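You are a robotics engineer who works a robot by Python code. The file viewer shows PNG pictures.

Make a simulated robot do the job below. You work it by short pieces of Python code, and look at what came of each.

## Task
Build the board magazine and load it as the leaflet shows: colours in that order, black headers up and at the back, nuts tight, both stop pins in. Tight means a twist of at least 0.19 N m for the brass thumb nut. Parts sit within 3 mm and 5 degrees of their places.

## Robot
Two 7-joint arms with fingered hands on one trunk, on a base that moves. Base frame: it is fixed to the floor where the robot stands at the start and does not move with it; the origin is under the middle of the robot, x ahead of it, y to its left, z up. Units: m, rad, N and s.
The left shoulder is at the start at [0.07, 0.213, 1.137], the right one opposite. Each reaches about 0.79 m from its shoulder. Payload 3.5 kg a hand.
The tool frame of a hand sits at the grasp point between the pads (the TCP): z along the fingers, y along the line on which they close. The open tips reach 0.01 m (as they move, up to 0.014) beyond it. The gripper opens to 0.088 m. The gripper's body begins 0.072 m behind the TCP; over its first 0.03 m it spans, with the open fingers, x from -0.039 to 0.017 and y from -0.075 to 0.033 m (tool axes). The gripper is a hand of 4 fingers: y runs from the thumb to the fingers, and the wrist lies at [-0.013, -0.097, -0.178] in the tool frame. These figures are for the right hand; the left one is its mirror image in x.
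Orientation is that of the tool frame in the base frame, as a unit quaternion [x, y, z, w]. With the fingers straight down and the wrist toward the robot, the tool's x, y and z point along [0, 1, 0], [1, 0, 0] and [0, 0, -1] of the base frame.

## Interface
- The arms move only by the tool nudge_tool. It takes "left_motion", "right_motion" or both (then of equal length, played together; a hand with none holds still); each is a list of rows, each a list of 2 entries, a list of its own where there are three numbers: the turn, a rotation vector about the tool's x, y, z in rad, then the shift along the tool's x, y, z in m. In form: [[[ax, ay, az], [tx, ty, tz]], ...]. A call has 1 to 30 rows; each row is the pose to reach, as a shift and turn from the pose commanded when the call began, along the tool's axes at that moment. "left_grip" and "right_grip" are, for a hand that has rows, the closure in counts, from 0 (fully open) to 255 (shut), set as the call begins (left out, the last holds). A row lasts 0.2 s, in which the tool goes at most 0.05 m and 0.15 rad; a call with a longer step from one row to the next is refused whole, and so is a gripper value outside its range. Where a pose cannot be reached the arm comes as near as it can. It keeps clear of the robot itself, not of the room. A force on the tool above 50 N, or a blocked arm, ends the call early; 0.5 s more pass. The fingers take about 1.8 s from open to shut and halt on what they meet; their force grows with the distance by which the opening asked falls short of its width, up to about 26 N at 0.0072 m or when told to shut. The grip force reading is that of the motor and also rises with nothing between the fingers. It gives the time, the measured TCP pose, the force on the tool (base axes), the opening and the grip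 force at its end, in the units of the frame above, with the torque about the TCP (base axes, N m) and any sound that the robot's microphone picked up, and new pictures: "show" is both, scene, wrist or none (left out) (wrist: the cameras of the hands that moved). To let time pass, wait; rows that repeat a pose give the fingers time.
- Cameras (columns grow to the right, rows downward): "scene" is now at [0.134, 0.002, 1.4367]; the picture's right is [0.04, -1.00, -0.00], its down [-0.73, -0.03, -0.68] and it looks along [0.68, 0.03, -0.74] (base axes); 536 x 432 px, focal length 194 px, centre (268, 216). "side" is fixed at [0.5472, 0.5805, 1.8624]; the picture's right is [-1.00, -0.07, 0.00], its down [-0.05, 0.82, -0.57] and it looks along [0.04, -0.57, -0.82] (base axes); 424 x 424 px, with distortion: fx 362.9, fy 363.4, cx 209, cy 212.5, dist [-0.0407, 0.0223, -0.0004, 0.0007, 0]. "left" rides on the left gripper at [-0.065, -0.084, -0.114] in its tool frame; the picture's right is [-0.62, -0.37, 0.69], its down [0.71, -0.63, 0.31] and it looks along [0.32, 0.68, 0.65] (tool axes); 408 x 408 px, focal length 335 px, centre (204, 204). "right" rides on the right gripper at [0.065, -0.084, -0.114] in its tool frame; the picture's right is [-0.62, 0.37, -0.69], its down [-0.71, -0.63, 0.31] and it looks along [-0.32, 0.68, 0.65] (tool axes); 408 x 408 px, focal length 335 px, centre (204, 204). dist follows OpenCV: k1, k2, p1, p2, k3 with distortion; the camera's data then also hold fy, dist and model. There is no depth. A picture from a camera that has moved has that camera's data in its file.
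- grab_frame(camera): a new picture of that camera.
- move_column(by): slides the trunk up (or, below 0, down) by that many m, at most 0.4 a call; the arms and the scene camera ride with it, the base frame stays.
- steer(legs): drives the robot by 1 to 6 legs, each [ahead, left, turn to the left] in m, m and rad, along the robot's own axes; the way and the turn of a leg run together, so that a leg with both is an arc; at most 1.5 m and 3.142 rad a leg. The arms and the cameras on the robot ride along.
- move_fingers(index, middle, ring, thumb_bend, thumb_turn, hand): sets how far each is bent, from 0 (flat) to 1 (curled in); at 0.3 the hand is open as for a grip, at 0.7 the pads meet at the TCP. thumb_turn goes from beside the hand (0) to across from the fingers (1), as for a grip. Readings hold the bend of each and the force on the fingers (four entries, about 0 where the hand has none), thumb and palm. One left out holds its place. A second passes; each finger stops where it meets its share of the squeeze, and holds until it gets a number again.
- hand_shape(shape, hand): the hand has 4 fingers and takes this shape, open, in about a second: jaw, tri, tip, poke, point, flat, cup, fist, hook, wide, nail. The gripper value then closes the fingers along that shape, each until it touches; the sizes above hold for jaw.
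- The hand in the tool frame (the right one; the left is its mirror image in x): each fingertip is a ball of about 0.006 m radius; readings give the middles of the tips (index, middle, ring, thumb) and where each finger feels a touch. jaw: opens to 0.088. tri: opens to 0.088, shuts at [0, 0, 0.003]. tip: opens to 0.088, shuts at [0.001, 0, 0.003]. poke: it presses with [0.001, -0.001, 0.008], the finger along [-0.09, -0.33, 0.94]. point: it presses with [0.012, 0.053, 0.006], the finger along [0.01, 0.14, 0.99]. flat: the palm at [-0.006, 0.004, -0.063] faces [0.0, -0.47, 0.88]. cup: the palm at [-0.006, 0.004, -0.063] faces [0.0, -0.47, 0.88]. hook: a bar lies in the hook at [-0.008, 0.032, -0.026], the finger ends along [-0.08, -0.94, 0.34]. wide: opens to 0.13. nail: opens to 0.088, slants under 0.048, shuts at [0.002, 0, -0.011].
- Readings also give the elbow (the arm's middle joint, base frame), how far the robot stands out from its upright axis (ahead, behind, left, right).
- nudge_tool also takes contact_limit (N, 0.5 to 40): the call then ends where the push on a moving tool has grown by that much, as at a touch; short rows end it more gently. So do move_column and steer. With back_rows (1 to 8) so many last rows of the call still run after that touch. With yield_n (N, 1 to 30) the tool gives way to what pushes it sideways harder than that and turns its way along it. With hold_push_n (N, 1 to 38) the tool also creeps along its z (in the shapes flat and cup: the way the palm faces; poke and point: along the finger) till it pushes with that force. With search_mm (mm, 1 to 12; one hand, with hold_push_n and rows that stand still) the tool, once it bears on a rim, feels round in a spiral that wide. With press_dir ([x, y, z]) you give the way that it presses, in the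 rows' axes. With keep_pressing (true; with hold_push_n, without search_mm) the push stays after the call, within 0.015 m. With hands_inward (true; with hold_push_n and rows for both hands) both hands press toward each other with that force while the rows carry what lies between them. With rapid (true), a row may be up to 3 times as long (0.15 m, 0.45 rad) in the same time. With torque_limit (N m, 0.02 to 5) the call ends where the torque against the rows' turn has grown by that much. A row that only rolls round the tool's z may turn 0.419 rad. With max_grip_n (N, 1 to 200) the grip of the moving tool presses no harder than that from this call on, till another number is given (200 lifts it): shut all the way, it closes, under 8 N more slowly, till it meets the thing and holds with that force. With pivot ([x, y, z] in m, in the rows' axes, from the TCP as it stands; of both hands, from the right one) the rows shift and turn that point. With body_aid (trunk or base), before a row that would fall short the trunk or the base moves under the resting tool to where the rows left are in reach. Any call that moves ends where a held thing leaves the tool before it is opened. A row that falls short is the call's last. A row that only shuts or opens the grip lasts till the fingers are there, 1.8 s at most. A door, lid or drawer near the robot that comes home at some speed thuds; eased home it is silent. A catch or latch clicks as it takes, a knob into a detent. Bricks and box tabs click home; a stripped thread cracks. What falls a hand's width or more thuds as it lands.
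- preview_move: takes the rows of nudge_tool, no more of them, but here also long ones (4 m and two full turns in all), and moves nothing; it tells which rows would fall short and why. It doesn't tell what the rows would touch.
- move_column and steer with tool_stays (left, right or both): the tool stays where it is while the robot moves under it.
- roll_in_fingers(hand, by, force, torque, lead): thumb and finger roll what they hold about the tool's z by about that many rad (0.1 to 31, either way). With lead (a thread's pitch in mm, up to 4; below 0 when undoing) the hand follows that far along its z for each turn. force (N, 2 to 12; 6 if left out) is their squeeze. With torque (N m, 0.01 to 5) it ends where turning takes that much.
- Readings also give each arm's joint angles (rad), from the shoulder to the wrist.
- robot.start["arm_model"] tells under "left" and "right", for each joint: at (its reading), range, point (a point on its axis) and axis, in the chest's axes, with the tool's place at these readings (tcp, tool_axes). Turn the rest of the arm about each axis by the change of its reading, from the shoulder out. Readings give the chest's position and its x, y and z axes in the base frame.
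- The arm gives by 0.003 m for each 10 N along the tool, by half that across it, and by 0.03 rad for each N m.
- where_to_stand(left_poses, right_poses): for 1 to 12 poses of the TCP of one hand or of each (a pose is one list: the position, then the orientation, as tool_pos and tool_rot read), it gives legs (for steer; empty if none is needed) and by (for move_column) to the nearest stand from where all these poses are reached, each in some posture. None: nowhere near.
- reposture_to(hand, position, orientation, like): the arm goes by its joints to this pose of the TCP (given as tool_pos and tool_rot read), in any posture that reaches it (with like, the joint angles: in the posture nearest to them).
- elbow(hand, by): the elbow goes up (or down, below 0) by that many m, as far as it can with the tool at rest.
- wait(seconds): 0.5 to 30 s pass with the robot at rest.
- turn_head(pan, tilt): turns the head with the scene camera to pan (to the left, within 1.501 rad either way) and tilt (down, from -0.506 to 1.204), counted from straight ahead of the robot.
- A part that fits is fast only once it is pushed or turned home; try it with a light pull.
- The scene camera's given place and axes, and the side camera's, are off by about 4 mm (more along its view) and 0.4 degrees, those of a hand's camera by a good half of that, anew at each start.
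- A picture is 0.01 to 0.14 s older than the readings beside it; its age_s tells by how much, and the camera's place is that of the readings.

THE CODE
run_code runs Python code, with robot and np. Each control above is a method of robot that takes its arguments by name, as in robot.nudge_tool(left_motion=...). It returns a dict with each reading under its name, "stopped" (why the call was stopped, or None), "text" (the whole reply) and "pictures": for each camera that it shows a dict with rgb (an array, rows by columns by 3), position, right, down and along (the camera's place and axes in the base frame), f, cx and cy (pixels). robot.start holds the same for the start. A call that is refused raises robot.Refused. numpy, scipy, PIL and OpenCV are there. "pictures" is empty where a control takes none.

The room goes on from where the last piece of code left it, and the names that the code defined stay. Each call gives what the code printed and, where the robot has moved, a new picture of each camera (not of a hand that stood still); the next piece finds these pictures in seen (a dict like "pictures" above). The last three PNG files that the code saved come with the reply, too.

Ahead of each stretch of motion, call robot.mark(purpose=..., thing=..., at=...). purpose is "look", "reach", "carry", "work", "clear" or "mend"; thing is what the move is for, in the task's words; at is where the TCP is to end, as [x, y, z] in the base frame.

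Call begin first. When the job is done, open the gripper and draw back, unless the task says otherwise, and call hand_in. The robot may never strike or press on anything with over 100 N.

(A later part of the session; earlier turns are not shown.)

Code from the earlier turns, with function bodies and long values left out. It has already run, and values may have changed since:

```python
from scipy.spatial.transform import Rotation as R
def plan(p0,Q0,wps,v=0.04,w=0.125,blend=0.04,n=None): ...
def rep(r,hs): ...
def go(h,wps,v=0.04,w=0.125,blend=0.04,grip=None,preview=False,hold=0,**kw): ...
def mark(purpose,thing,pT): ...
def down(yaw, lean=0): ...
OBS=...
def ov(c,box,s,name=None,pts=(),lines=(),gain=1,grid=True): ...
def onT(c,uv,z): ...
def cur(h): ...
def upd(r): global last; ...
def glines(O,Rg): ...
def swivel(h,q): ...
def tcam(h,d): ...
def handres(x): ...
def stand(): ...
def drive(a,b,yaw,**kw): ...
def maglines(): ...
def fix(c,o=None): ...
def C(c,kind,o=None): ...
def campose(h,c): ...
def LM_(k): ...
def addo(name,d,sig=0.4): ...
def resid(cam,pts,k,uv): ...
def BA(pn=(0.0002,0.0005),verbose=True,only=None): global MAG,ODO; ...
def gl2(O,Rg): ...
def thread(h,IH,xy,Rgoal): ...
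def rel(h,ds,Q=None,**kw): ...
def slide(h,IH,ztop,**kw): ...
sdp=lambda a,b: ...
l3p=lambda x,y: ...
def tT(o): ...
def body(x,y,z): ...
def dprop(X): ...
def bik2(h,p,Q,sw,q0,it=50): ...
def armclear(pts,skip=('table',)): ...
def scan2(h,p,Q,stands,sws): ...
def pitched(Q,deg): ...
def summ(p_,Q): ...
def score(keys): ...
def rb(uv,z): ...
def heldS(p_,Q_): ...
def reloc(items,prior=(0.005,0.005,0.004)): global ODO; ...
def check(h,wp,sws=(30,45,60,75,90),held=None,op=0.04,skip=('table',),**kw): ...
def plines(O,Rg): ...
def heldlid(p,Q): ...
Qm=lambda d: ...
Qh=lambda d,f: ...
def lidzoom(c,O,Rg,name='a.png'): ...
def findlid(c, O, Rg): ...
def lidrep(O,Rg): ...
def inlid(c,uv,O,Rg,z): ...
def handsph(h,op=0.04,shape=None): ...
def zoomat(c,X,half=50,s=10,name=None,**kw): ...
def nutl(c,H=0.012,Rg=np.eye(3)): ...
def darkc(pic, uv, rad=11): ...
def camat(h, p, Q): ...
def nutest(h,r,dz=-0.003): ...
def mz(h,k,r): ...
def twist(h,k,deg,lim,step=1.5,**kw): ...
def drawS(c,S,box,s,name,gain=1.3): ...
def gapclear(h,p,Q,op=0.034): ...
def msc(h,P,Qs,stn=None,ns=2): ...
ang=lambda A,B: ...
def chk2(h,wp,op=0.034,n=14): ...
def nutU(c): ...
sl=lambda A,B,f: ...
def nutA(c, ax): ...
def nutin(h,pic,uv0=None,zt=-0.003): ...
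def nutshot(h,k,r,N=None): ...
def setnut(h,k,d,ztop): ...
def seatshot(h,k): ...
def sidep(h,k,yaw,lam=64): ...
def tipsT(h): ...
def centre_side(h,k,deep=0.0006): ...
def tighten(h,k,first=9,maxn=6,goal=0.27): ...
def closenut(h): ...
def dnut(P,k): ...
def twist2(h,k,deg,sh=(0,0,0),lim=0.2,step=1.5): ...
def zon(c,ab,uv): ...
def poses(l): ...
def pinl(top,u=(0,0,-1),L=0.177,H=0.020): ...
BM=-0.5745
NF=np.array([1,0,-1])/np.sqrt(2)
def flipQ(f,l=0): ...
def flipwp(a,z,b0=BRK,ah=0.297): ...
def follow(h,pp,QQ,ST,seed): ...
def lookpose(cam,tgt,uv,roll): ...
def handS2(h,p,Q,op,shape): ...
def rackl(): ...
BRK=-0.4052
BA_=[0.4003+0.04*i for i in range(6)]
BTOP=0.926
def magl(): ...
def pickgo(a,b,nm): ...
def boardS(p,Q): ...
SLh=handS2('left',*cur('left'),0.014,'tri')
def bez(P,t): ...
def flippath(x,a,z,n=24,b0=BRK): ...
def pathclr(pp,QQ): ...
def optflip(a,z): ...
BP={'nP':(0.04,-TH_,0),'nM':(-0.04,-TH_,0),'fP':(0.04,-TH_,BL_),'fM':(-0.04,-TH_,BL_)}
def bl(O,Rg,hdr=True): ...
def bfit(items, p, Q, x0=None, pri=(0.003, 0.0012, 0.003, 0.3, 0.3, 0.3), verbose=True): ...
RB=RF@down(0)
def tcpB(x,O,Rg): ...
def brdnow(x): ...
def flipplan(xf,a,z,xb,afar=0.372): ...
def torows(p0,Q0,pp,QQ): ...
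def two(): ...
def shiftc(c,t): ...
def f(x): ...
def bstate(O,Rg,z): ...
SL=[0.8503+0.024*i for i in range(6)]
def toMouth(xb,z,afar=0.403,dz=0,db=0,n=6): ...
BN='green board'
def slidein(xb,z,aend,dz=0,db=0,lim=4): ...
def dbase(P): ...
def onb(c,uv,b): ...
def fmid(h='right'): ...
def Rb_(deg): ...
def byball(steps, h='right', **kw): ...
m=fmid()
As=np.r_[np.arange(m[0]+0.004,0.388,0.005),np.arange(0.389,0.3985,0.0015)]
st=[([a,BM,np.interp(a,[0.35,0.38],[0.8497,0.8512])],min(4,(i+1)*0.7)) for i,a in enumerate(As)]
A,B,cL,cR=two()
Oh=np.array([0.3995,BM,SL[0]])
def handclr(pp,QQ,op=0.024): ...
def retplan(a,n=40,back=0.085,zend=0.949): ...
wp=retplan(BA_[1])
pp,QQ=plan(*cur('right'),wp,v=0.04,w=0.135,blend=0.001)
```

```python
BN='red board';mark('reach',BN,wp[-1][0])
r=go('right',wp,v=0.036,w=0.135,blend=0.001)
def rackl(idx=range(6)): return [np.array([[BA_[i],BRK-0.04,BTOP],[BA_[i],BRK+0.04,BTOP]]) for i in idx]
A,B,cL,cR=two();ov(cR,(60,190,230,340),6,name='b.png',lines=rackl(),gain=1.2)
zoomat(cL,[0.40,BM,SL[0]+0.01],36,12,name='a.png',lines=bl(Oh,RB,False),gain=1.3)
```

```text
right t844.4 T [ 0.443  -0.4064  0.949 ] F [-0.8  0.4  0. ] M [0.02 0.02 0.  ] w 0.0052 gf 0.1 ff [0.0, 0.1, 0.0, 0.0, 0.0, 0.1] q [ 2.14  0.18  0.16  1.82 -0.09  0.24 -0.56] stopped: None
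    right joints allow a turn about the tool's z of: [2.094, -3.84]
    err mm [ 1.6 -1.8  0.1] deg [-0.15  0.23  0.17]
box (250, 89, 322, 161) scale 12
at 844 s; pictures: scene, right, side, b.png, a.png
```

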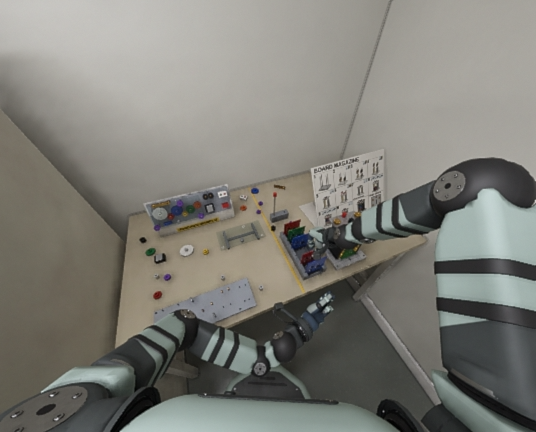

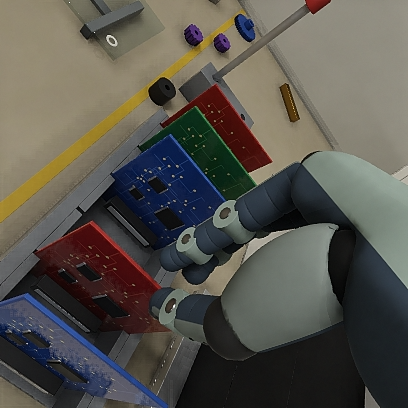

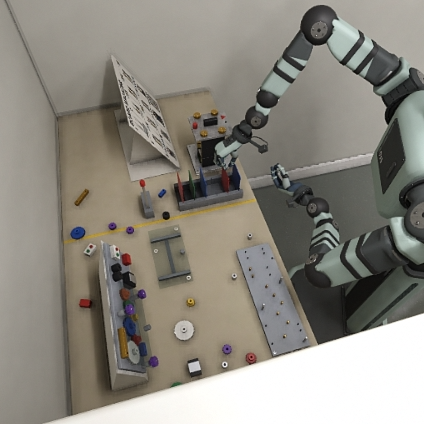

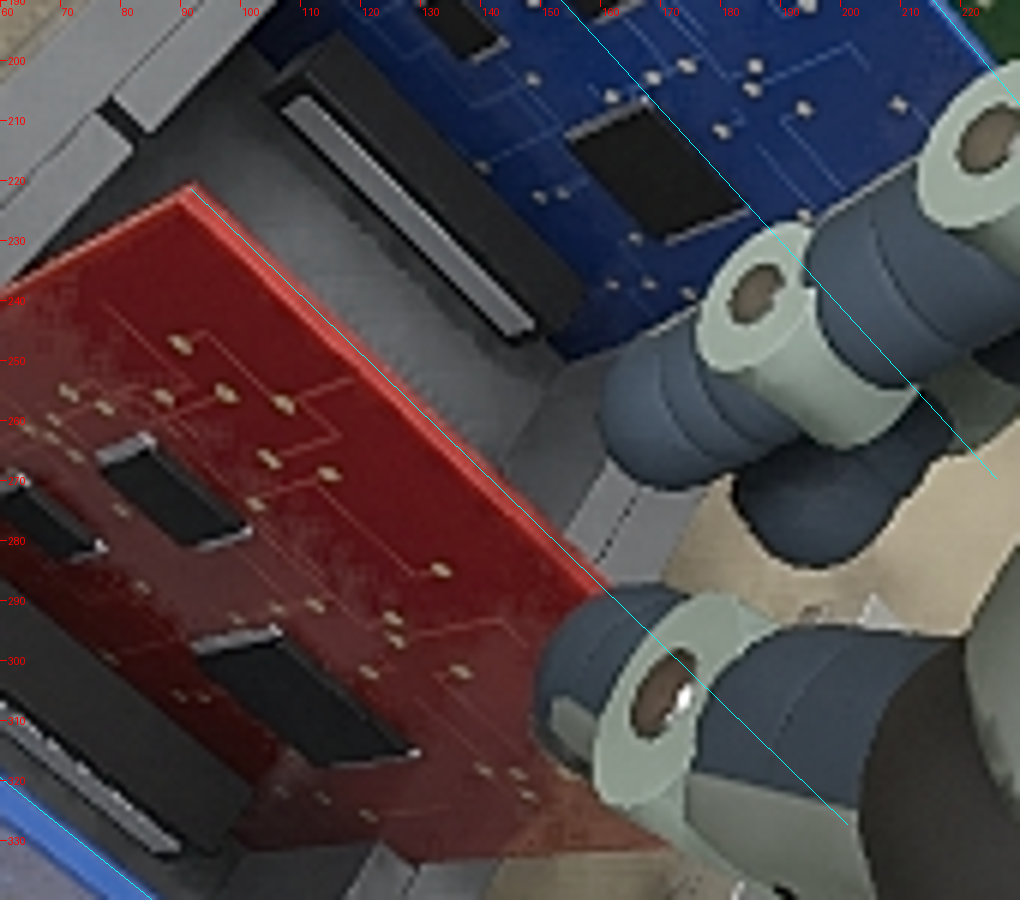

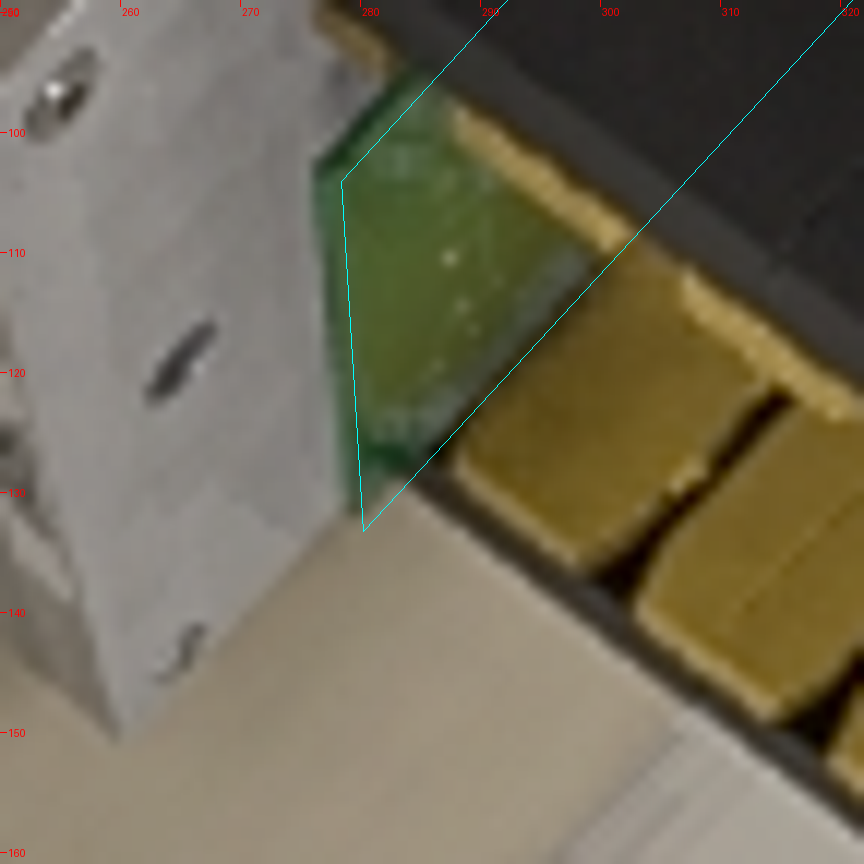

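```python
def pickgo(a,b,nm,slow=False):
    p,Q=cur('right');tgt=np.array([a,b,BTOP-0.009]);d=tgt-p;Qn=down(0);print('d',d)
    mark('reach',nm,tgt)
    fs=([[0.5,0.5,0.04],[1,1,0.12],[1,1,0.25]] if slow else [[0.6,0.6,0.15]])+[[1,1,0.45],[1,1,0.75],[1,1,0.93],[1,1,1]]
    pp=[p+d*np.array(f) for f in fs]
    r=upd(robot.nudge_tool(right_motion=torows(p,Q,pp,[Qn]*len(pp)),right_grip=203));rep(r,['right']);e=cur('right')[0]-tgt;print('err',np.round(e*1000,1),r['right_fingertips']);return r,e
def pinchlift(e,k):
    r=rel('right',[-0.7*e*(np.abs(e)>0.0008)]*6,right_grip=255,max_grip_n=11);print(r['right_fingertips'])
    assert sum(r['right_finger forces'][:2])>6 and r['right_finger forces'][4]>6
    mark('carry',BN,[0.28,BM,SL[k]])
    r=rel('right',[[0,0,z] for z in (0.003,0.01,0.022,0.038,0.056,0.072,0.083)]);print(r['right_fingertips']);return r
def showB(cR,xb_,name='b.png',extra=[]):
    O,Rg=brdnow(xb_);ov(cR,(15,195,225,345),5,name=name,gain=1.3,lines=bl(O,Rg,False)+extra)
c1=onT(cR,(91.3,221.7),BTOP);c2=onT(cR,(158,287),BTOP);print(c1,c2)
r,e=pickgo((c1[0]+c2[0])/2+0.0005,c1[1]-0.040,BN,slow=True)
r=pinchlift(e,1)
XB0=np.r_[-0.001,-0.001,0.003,np.radians([1.2,0,-12])]
A,B,cL,cR=two();showB(cR,XB0)
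```

```text
[ 0.44  -0.365  0.926] [ 0.4397 -0.4109  0.926 ]
d [-0.0015  0.002  -0.0321]
right t846.0 T [ 0.4412 -0.4042  0.916 ] F [-0.5 -0.5  0.5] M [-0.   -0.01 -0.01] w 0.0177 gf 0.1 ff [0.0, 0.1, 0.1, 0.0, 0.1, 0.1] q [ 2.04  0.18  0.15  1.78 -0.11  0.3  -0.57] stopped: None
    right joints allow a turn about the tool's z of: [2.094, -4.014]
err [ 0.1 -0.4 -0.5] [[0.0065, 0.0157, 0.0031], [-0.0064, 0.0151, 0.0031], [-0.0206, -0.0063, -0.0475], [-0.0001, -0.0143, 0.0011]]
right t848.0 T [ 0.4417 -0.4042  0.916 ] F [ 0.4  0.7 -0.2] M [ 0.04 -0.01  0.02] w 0.0 gf 10.7 ff [6.4, 3.5, 0.0, 0.1, 9.0, 0.0] q [ 2.04  0.18  0.16  1.78 -0.11  0.3  -0.57] stopped: None
    left_mean force: [-0.05, -0.01, -0.14] | right_mean force: [0.38, 0.36, 0.03] | right_touch: [[0.0074, -0.0006, 0.0042], [-0.0075, -0.0014, 0.003], -, [0.0003, -0.0027, 0.0023]] | right joints allow a turn about the tool's z of: [2.094, -4.014]
[[0.0067, 0.0032, 0.0043], [-0.0082, 0.0035, 0.0016], [-0.0209, -0.0069, -0.0516], [-0.0004, -0.0067, 0.0017]]
right t849.8 T [ 0.4392 -0.405   1.0005] F [ 0.1 -0.  -0.3] M [ 0.04 -0.    0.  ] w 0.0 gf 11.0 ff [5.3, 4.3, 0.0, 0.1, 9.5, 0.0] q [ 2.3   0.18  0.16  1.9  -0.06  0.18 -0.51] stopped: None
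    right_touch: [[0.0068, -0.0006, 0.0027], [-0.0082, 0.0002, 0.0025], -, [0.0, -0.0035, 0.0025]] | right joints allow a turn about the tool's z of: [2.094, -3.665]
[[0.0067, 0.0023, 0.0031], [-0.0079, 0.0039, 0.0033], [-0.0202, -0.0041, -0.0554], [-0.0005, -0.0074, 0.0014]]
at 850 s; pictures: scene, right, side, b.png
```

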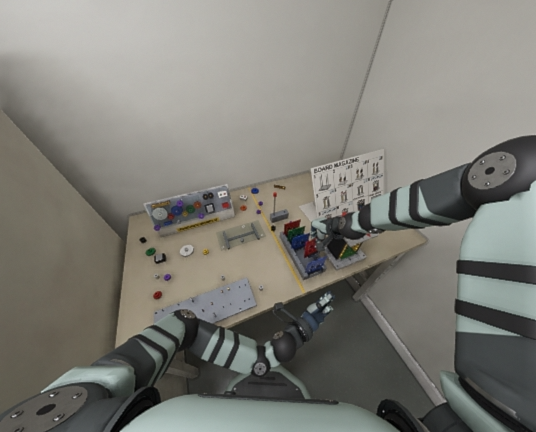

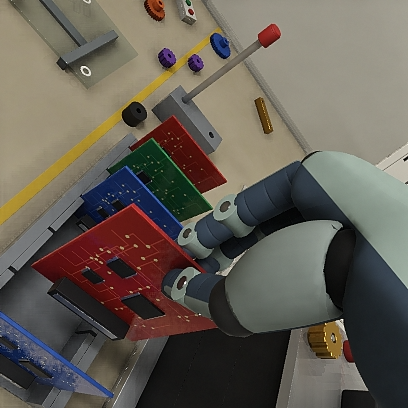

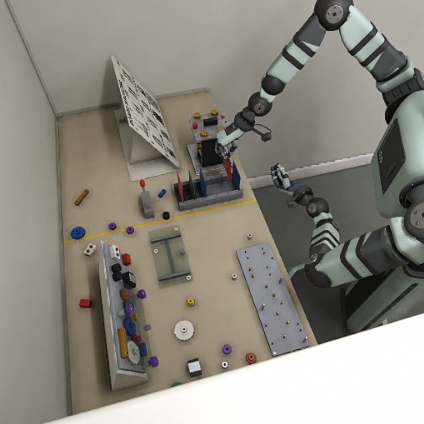

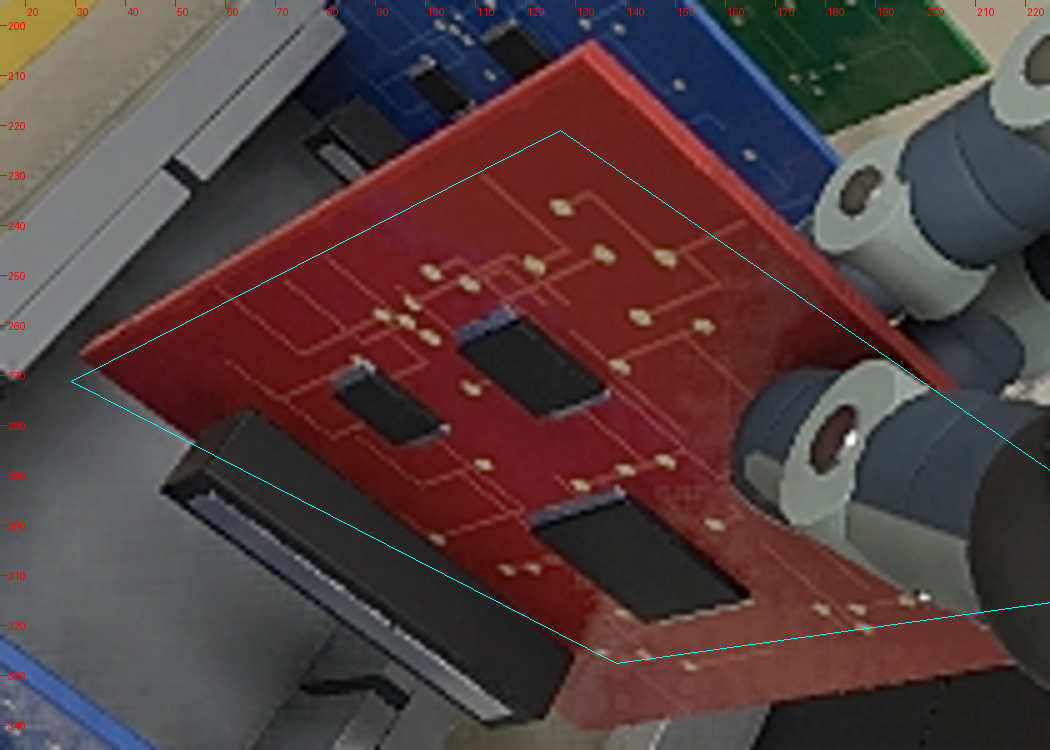

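```python
p,Q=campose('right',B)
O,Rg,xb=bfit([(cR,[('nP',(131.6,206)),('fP',(31.5,266.3)),('fM',(131.5,340.7)),('sM',(215,327.8)),('near',(186,257))])],p,Q)
xf=optflip(BA_[1],SL[1])
def predsag(xb): x=xb.copy();x[3]-=np.radians(3.7);return x
xb=predsag(xb);wp=flipplan(xf,BA_[1],SL[1],xb,afar=0.372)
pp,QQ=plan(*cur('right'),wp,v=0.035,w=0.125,blend=0.001);D=pathclr(pp,QQ);print(len(pp),np.round(np.min(list(D.values()),0)*1000).astype(int))
go('right',wp,v=0.035,blend=0.001,preview=True)
```

```text
in hand mm [ 0.  -1.1  3. ] deg [ 3.3 -0.6 -2.8] res [ 0.1  0.  -0.2 -0.3  0.3  0.4  0.3  0.3]
[ 0.057  0.35  -0.48   1.143  0.293  0.243 -0.476  0.914  0.768  0.     0.003] 2.41
clr [-20  -7   3  13  19  23  24  25  29  33  37  36  32  27  24  29  28  32  34  37  38  38  35  34] {'rack': 19, 'mag': 28, 'lid': 24, 'handle': 81, 'rodFL': 46, 'table': 47, 'left': 47}
28 [-6 10 18 22 24 24 26 28 31 33 35 37 38 36 34 31 28 25 23 24 28 27 30 33 35 37 37 33]
28 rows; every row is in reach
right fingertips at the last pose, as now bent (base frame): [[0.456, -0.46, 0.871], [0.452, -0.445, 0.87], [0.392, -0.452, 0.879], [0.453, -0.453, 0.881]]
at 850 s; pictures: scene, side
```

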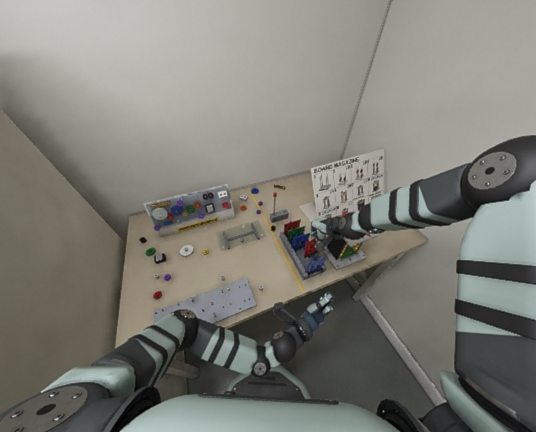

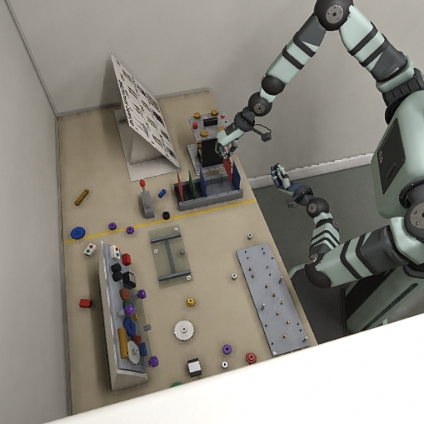

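```python
def doflip(k,i):
    wp=flipplan(xf,BA_[i],SL[k]-0.001,xb,afar=0.388)
    pp,QQ=plan(*cur('right'),wp,v=0.035,w=0.125,blend=0.001);D=pathclr(pp,QQ);c=np.min(list(D.values()),0);print(len(pp),np.round(c*1000).astype(int))
    t=robot.preview_move(right_motion=torows(*cur('right'),pp[-30:],QQ[-30:]))['text'];print(t)
    assert c[3:-2].min()>0.012 and 'every row is in reach' in t
    mark('carry',BN,pp[-1])
    r=go('right',wp,v=0.035,blend=0.001,hold=int(len(pp)<30));print(r['right_fingertips']);return r
def look2(k,xb_):
    A,B,cL,cR=two();O,Rg=brdnow(xb_);showB(cR,xb_,extra=magl());zoomat(cL,(O+Rg@[0,0,0.065]),52,9.5,name='a.png',lines=bl(O,Rg,False)+magl(),gain=1.3);return A,B,cL,cR
r=doflip(1,1);A,B,cL,cR=look2(1,xb)
```

```text
28 [-6 10 18 22 24 24 25 27 29 31 33 34 35 35 32 28 25 21 20 21 22 20 21 23 24 25 24 20]
every row is in reach
right fingertips at the last pose, as now bent (base frame): [[0.471, -0.454, 0.87], [0.467, -0.44, 0.869], [0.408, -0.446, 0.878], [0.468, -0.448, 0.88]]
right t856.0 T [ 0.2964 -0.5752  0.8722] F [-0.5 -0.6 -1. ] M [0.01 0.02 0.01] w 0.0 gf 11.2 ff [5.3, 4.3, 0.0, 0.1, 9.3, 0.0] q [ 1.51  1.2   0.41  1.67 -0.58  0.04  1.52] stopped: None
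    right_touch: [[0.0074, -0.0013, 0.0037], [-0.007, 0.0003, 0.0027], -, [-0.0002, -0.0023, 0.0024]] | right joints allow a turn about the tool's z of: [1.047, -1.222]
    err mm [-1.2 -1.3 -1.4] deg [0.37 0.26 0.05]
[[0.0067, 0.0023, 0.0031], [-0.007, 0.0037, 0.0028], [-0.0202, -0.0041, -0.0554], [0.0, -0.0066, 0.003]]
box (213, 113, 317, 217) scale 9.5
at 856 s; pictures: scene, right, side, b.png, a.png
```

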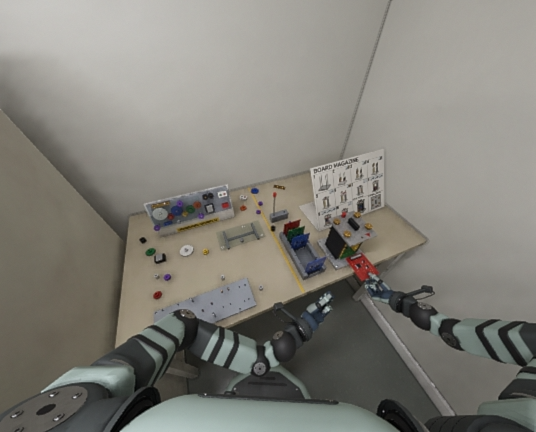

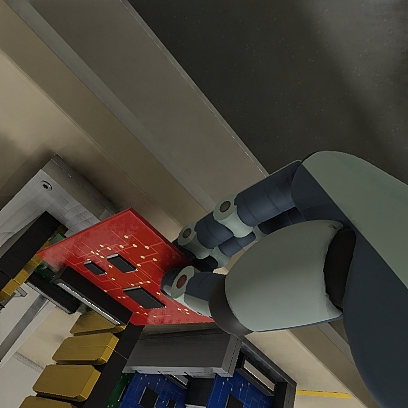

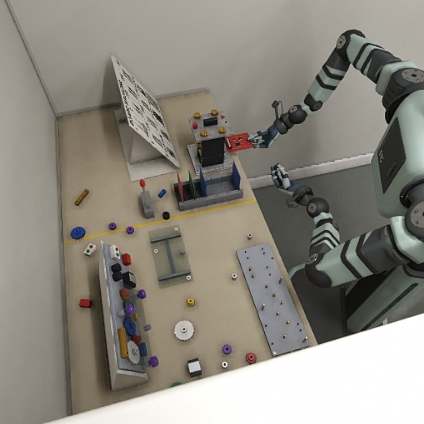

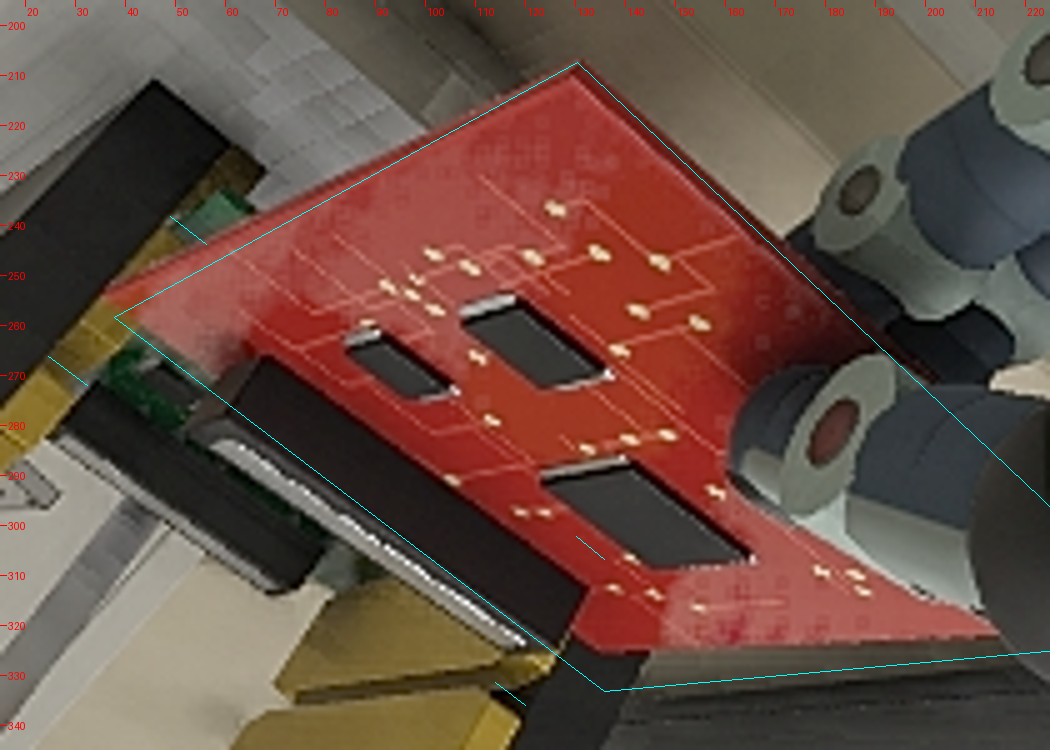

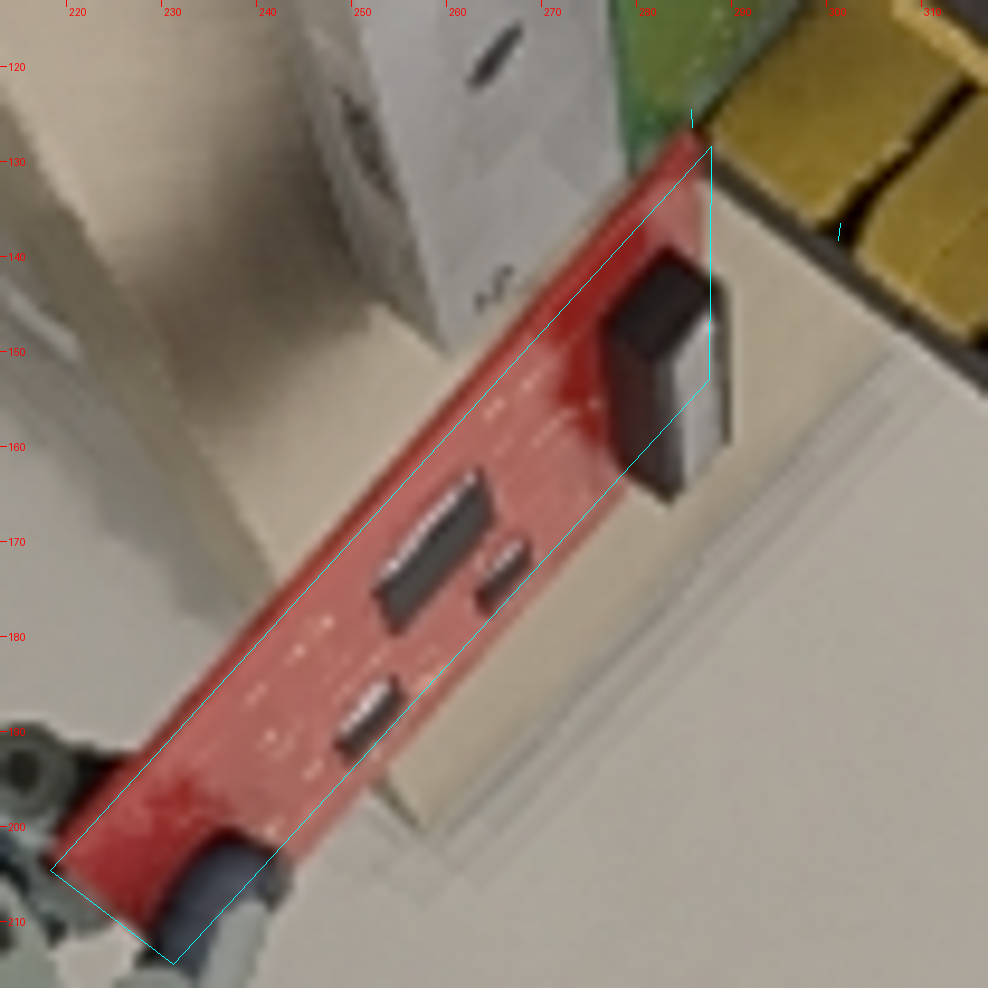

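```python
p,Q=campose('right',B)
O,Rg,xb=bfit([(cR,[('nP',(129.2,210.3)),('fP',(36.8,254.5)),('fM',(133.8,325.2)),('sM',(212,322.2)),('near',(178,256.5))]),(cL,[('fM',(286.7,127.7)),('sM',(260,156.3)),('sM',(235,184.3)),('sP',(275,168.5)),('sP',(247,200.7))])],p,Q)
bstate(O,Rg,SL[1])
r=toMouth(xb,SL[1],afar=0.404,n=4)
A,B,cL,cR=look2(1,xb);bstate(*brdnow(xb),SL[1])
```

```text
in hand mm [ 0.6 -1.7  2.9] deg [-2.1  1.1 -4.9] res [-0.4  0.4 -1.6 -0.4  0.6  0.7 -0.8 -1.  -1.  -1.1 -0.1  0.3 -0.7 -0.8]
far centre [ 0.3867 -0.5787  0.8714] off b,z mm [-4.2 -2.9] near off [-1.5  0.6] rot err deg (a,b,z) [-1.8  2.1 -1.6]
right t857.1 T [ 0.3151 -0.5746  0.8725] F [-0.3 -0.1 -0.8] M [ 0.    0.   -0.03] w 0.0 gf 11.4 ff [5.3, 4.4, 0.0, 0.1, 9.4, 0.0] q [ 1.44  1.14  0.45  1.6  -0.63 -0.01  1.57] stopped: None
    right_touch: [[0.0074, -0.0003, 0.0042], [-0.0066, -0.0003, 0.0028], -, [-0.0006, -0.0017, 0.0016]] | right joints allow a turn about the tool's z of: [1.047, -2.094]
box (224, 102, 328, 206) scale 9.5
far centre [ 0.4037 -0.5738  0.8749] off b,z mm [0.7 0.6] near off [0.9 0.4] rot err deg (a,b,z) [-0.1 -0.2 -0.1]
at 857 s; pictures: scene, right, side, b.png, a.png
```

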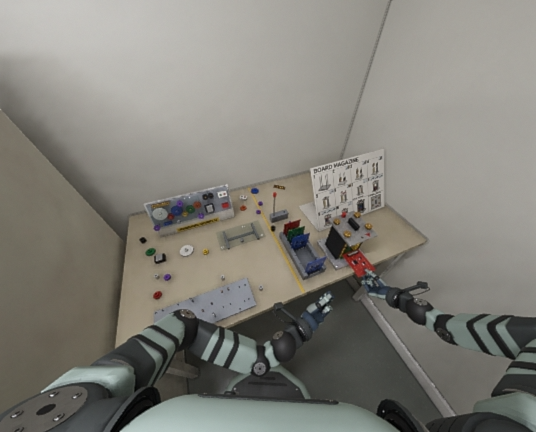

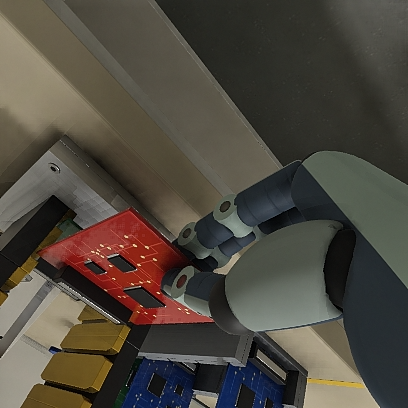

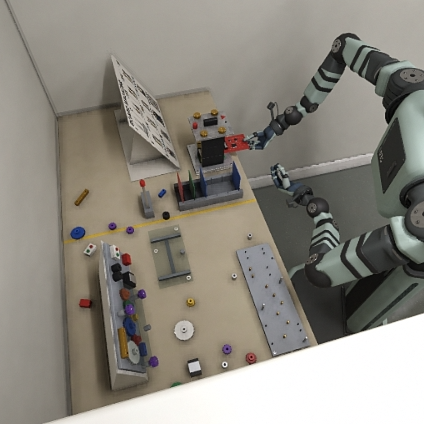

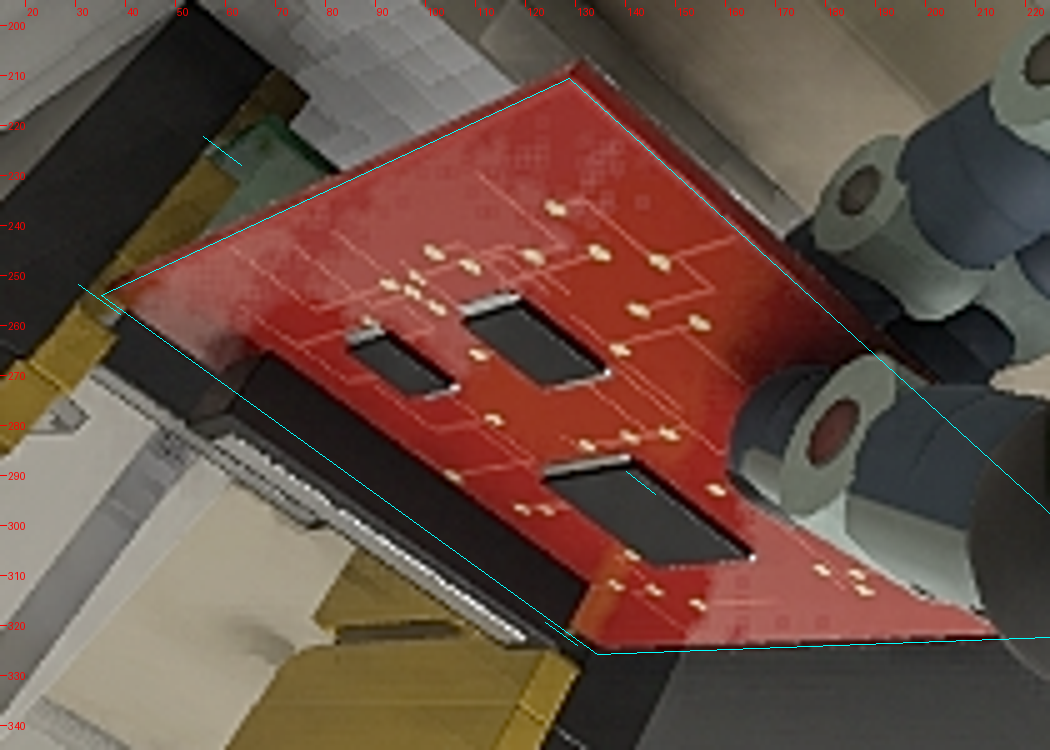

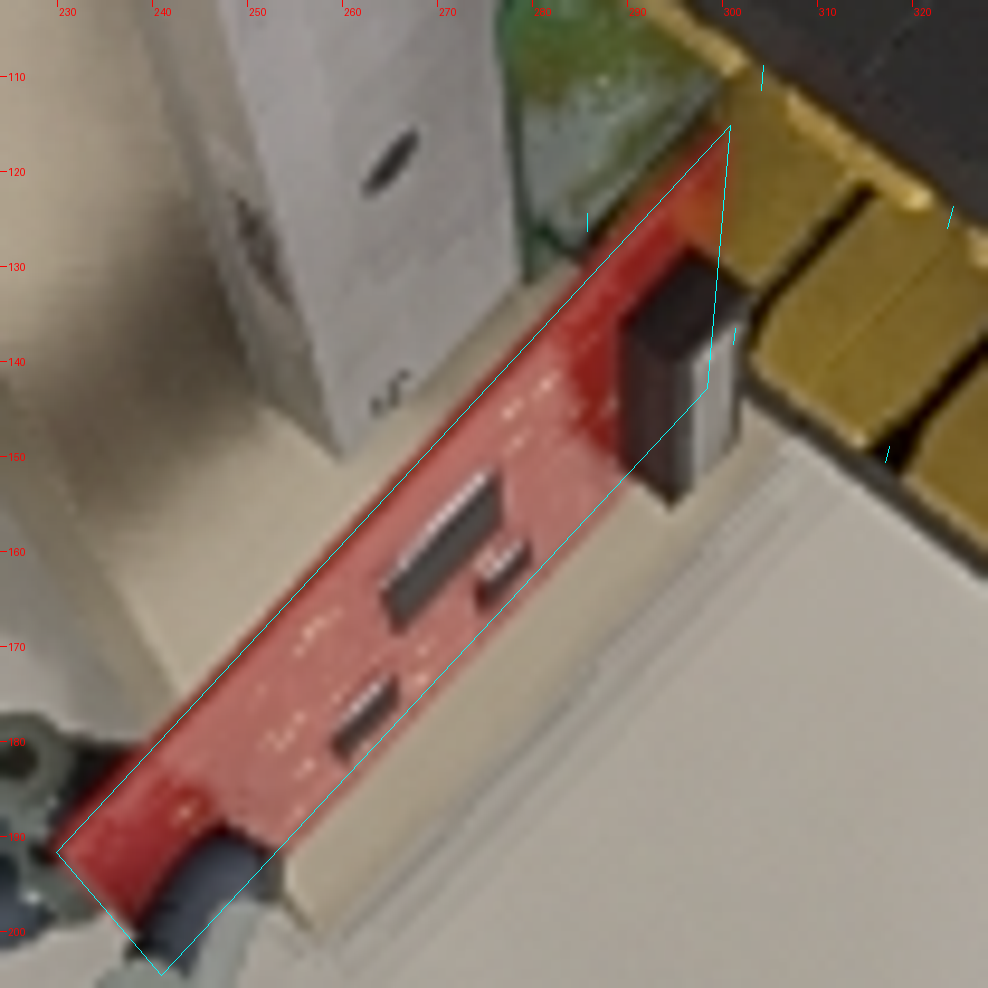

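```python
r=slidein(xb,SL[1],0.470,dz=0.0003,db=0.0003)
A,B,cL,cR=two();O,Rg=brdnow(xb);bstate(O,Rg,SL[1])
showB(cR,xb,extra=magl());zoomat(cL,[0.385,BM,SL[1]],52,9.5,name='a.png',lines=bl(O,Rg,False)+magl(),gain=1.3)
```

```text
end TCP [ 0.3796 -0.5735  0.8729]
right t858.6 T [ 0.325  -0.575   0.8708] F [-1.4  1.  -0.6] M [ 0.    0.   -0.03] w 0.0 gf 11.2 ff [6.0, 4.2, 0.1, 0.0, 9.9, 0.0] q [ 1.44  1.11  0.46  1.57 -0.62  0.    1.6 ] stopped: stopped in row 5 (right hand): the force on the tool changed by as much as was asked; the commanded pose now lies on the row's line, as far along as the tool got
    right_touch: [[0.0059, -0.0013, 0.0032], [-0.0081, 0.0005, 0.0032], -, [-0.0001, -0.0028, 0.0024]] | right joints allow a turn about the tool's z of: [1.571, -2.094] | stopped in row 5 (right hand): the force on the tool changed by as much as was asked; the commanded pose now lies on the row's line, as far along as the tool got
far centre [ 0.417  -0.5748  0.8733] off b,z mm [-0.3 -1. ] near off [-0.1 -1.3] rot err deg (a,b,z) [-0.2 -0.2 -0.2]
box (234, 91, 338, 195) scale 9.5
at 859 s; pictures: scene, right, side, b.png, a.png
```

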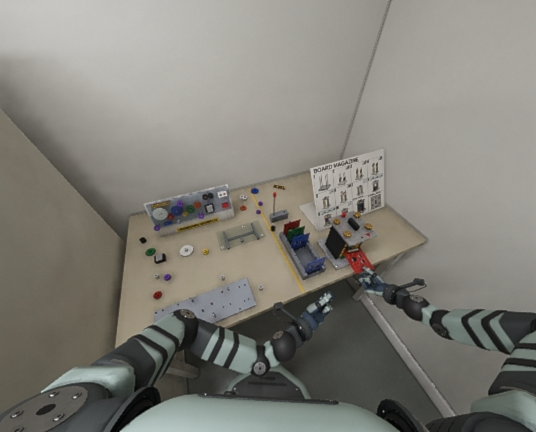

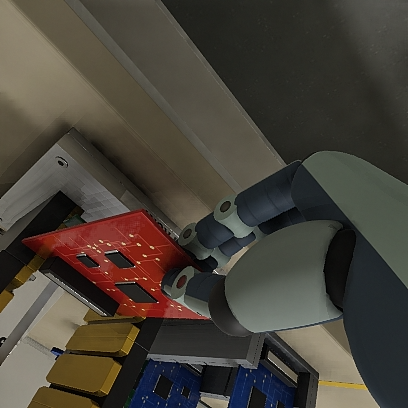

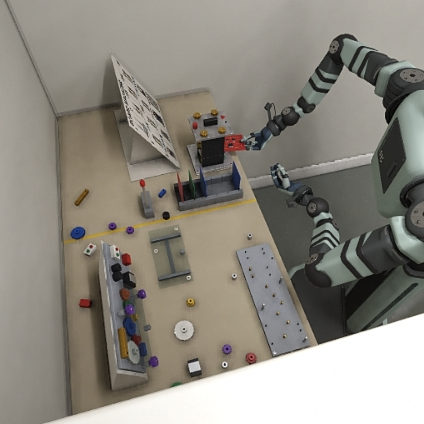

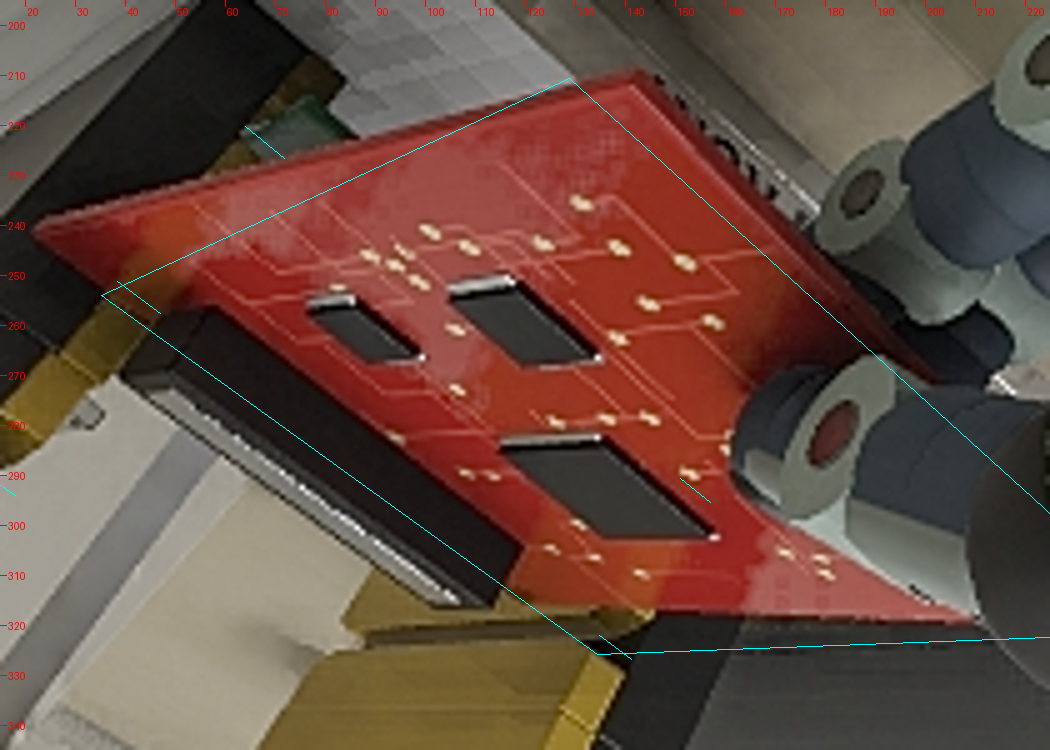

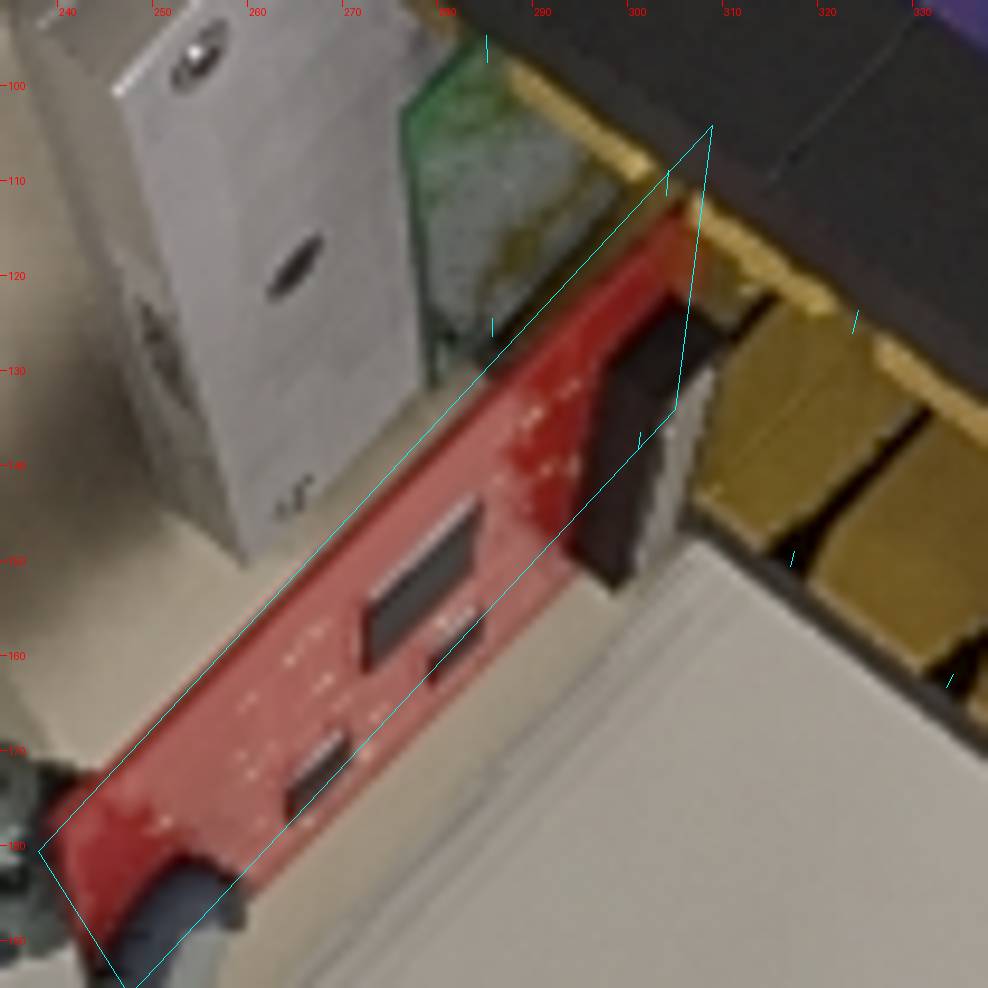

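```python
p,Q=campose('right',B)
O,Rg,xb=bfit([(cR,[('nP',(141.3,212.3)),('fP',(22,241.5)),('sM',(208,319.5)),('sM',(150,318)),('near',(178,257))]),(cL,[('fM',(306.8,112.8)),('sM',(280,137.3)),('sM',(250,168.3)),('sP',(290,156)),('sP',(265,180.7))])],p,Q)
bstate(O,Rg,SL[1]);print([O+Rg@np.array(BP[k]) for k in ('fP','fM')])
WL=[np.array([[0.4104,BM+s*w,z] for z in (0.84,0.93)]) for s in (1,-1) for w in (0.041,0.035)]
ov(cR,(0,195,100,305),9.5,name='a.png',gain=1.6,lines=WL+magl());ov(cR,(95,300,185,408),9.5,name='b.png',gain=1.6,lines=WL+magl())
```

```text
in hand mm [ 1.4 -4.4 -2.1] deg [-3.   8.1 -7.1] res [-1.5  1.2 -0.5 -0.1 -1.6  0.8 -3.9  0.4 -2.8  0.8  1.1 -0.1  1.1]
far centre [ 0.4111 -0.5867  0.8742] off b,z mm [-12.2  -0.1] near off [0.3 1.4] rot err deg (a,b,z) [-2.3  1.  -7.2]
[array([ 0.4061, -0.6263,  0.8768]), array([ 0.4161, -0.547 ,  0.8736])]
at 859 s; pictures: a.png, b.png
```

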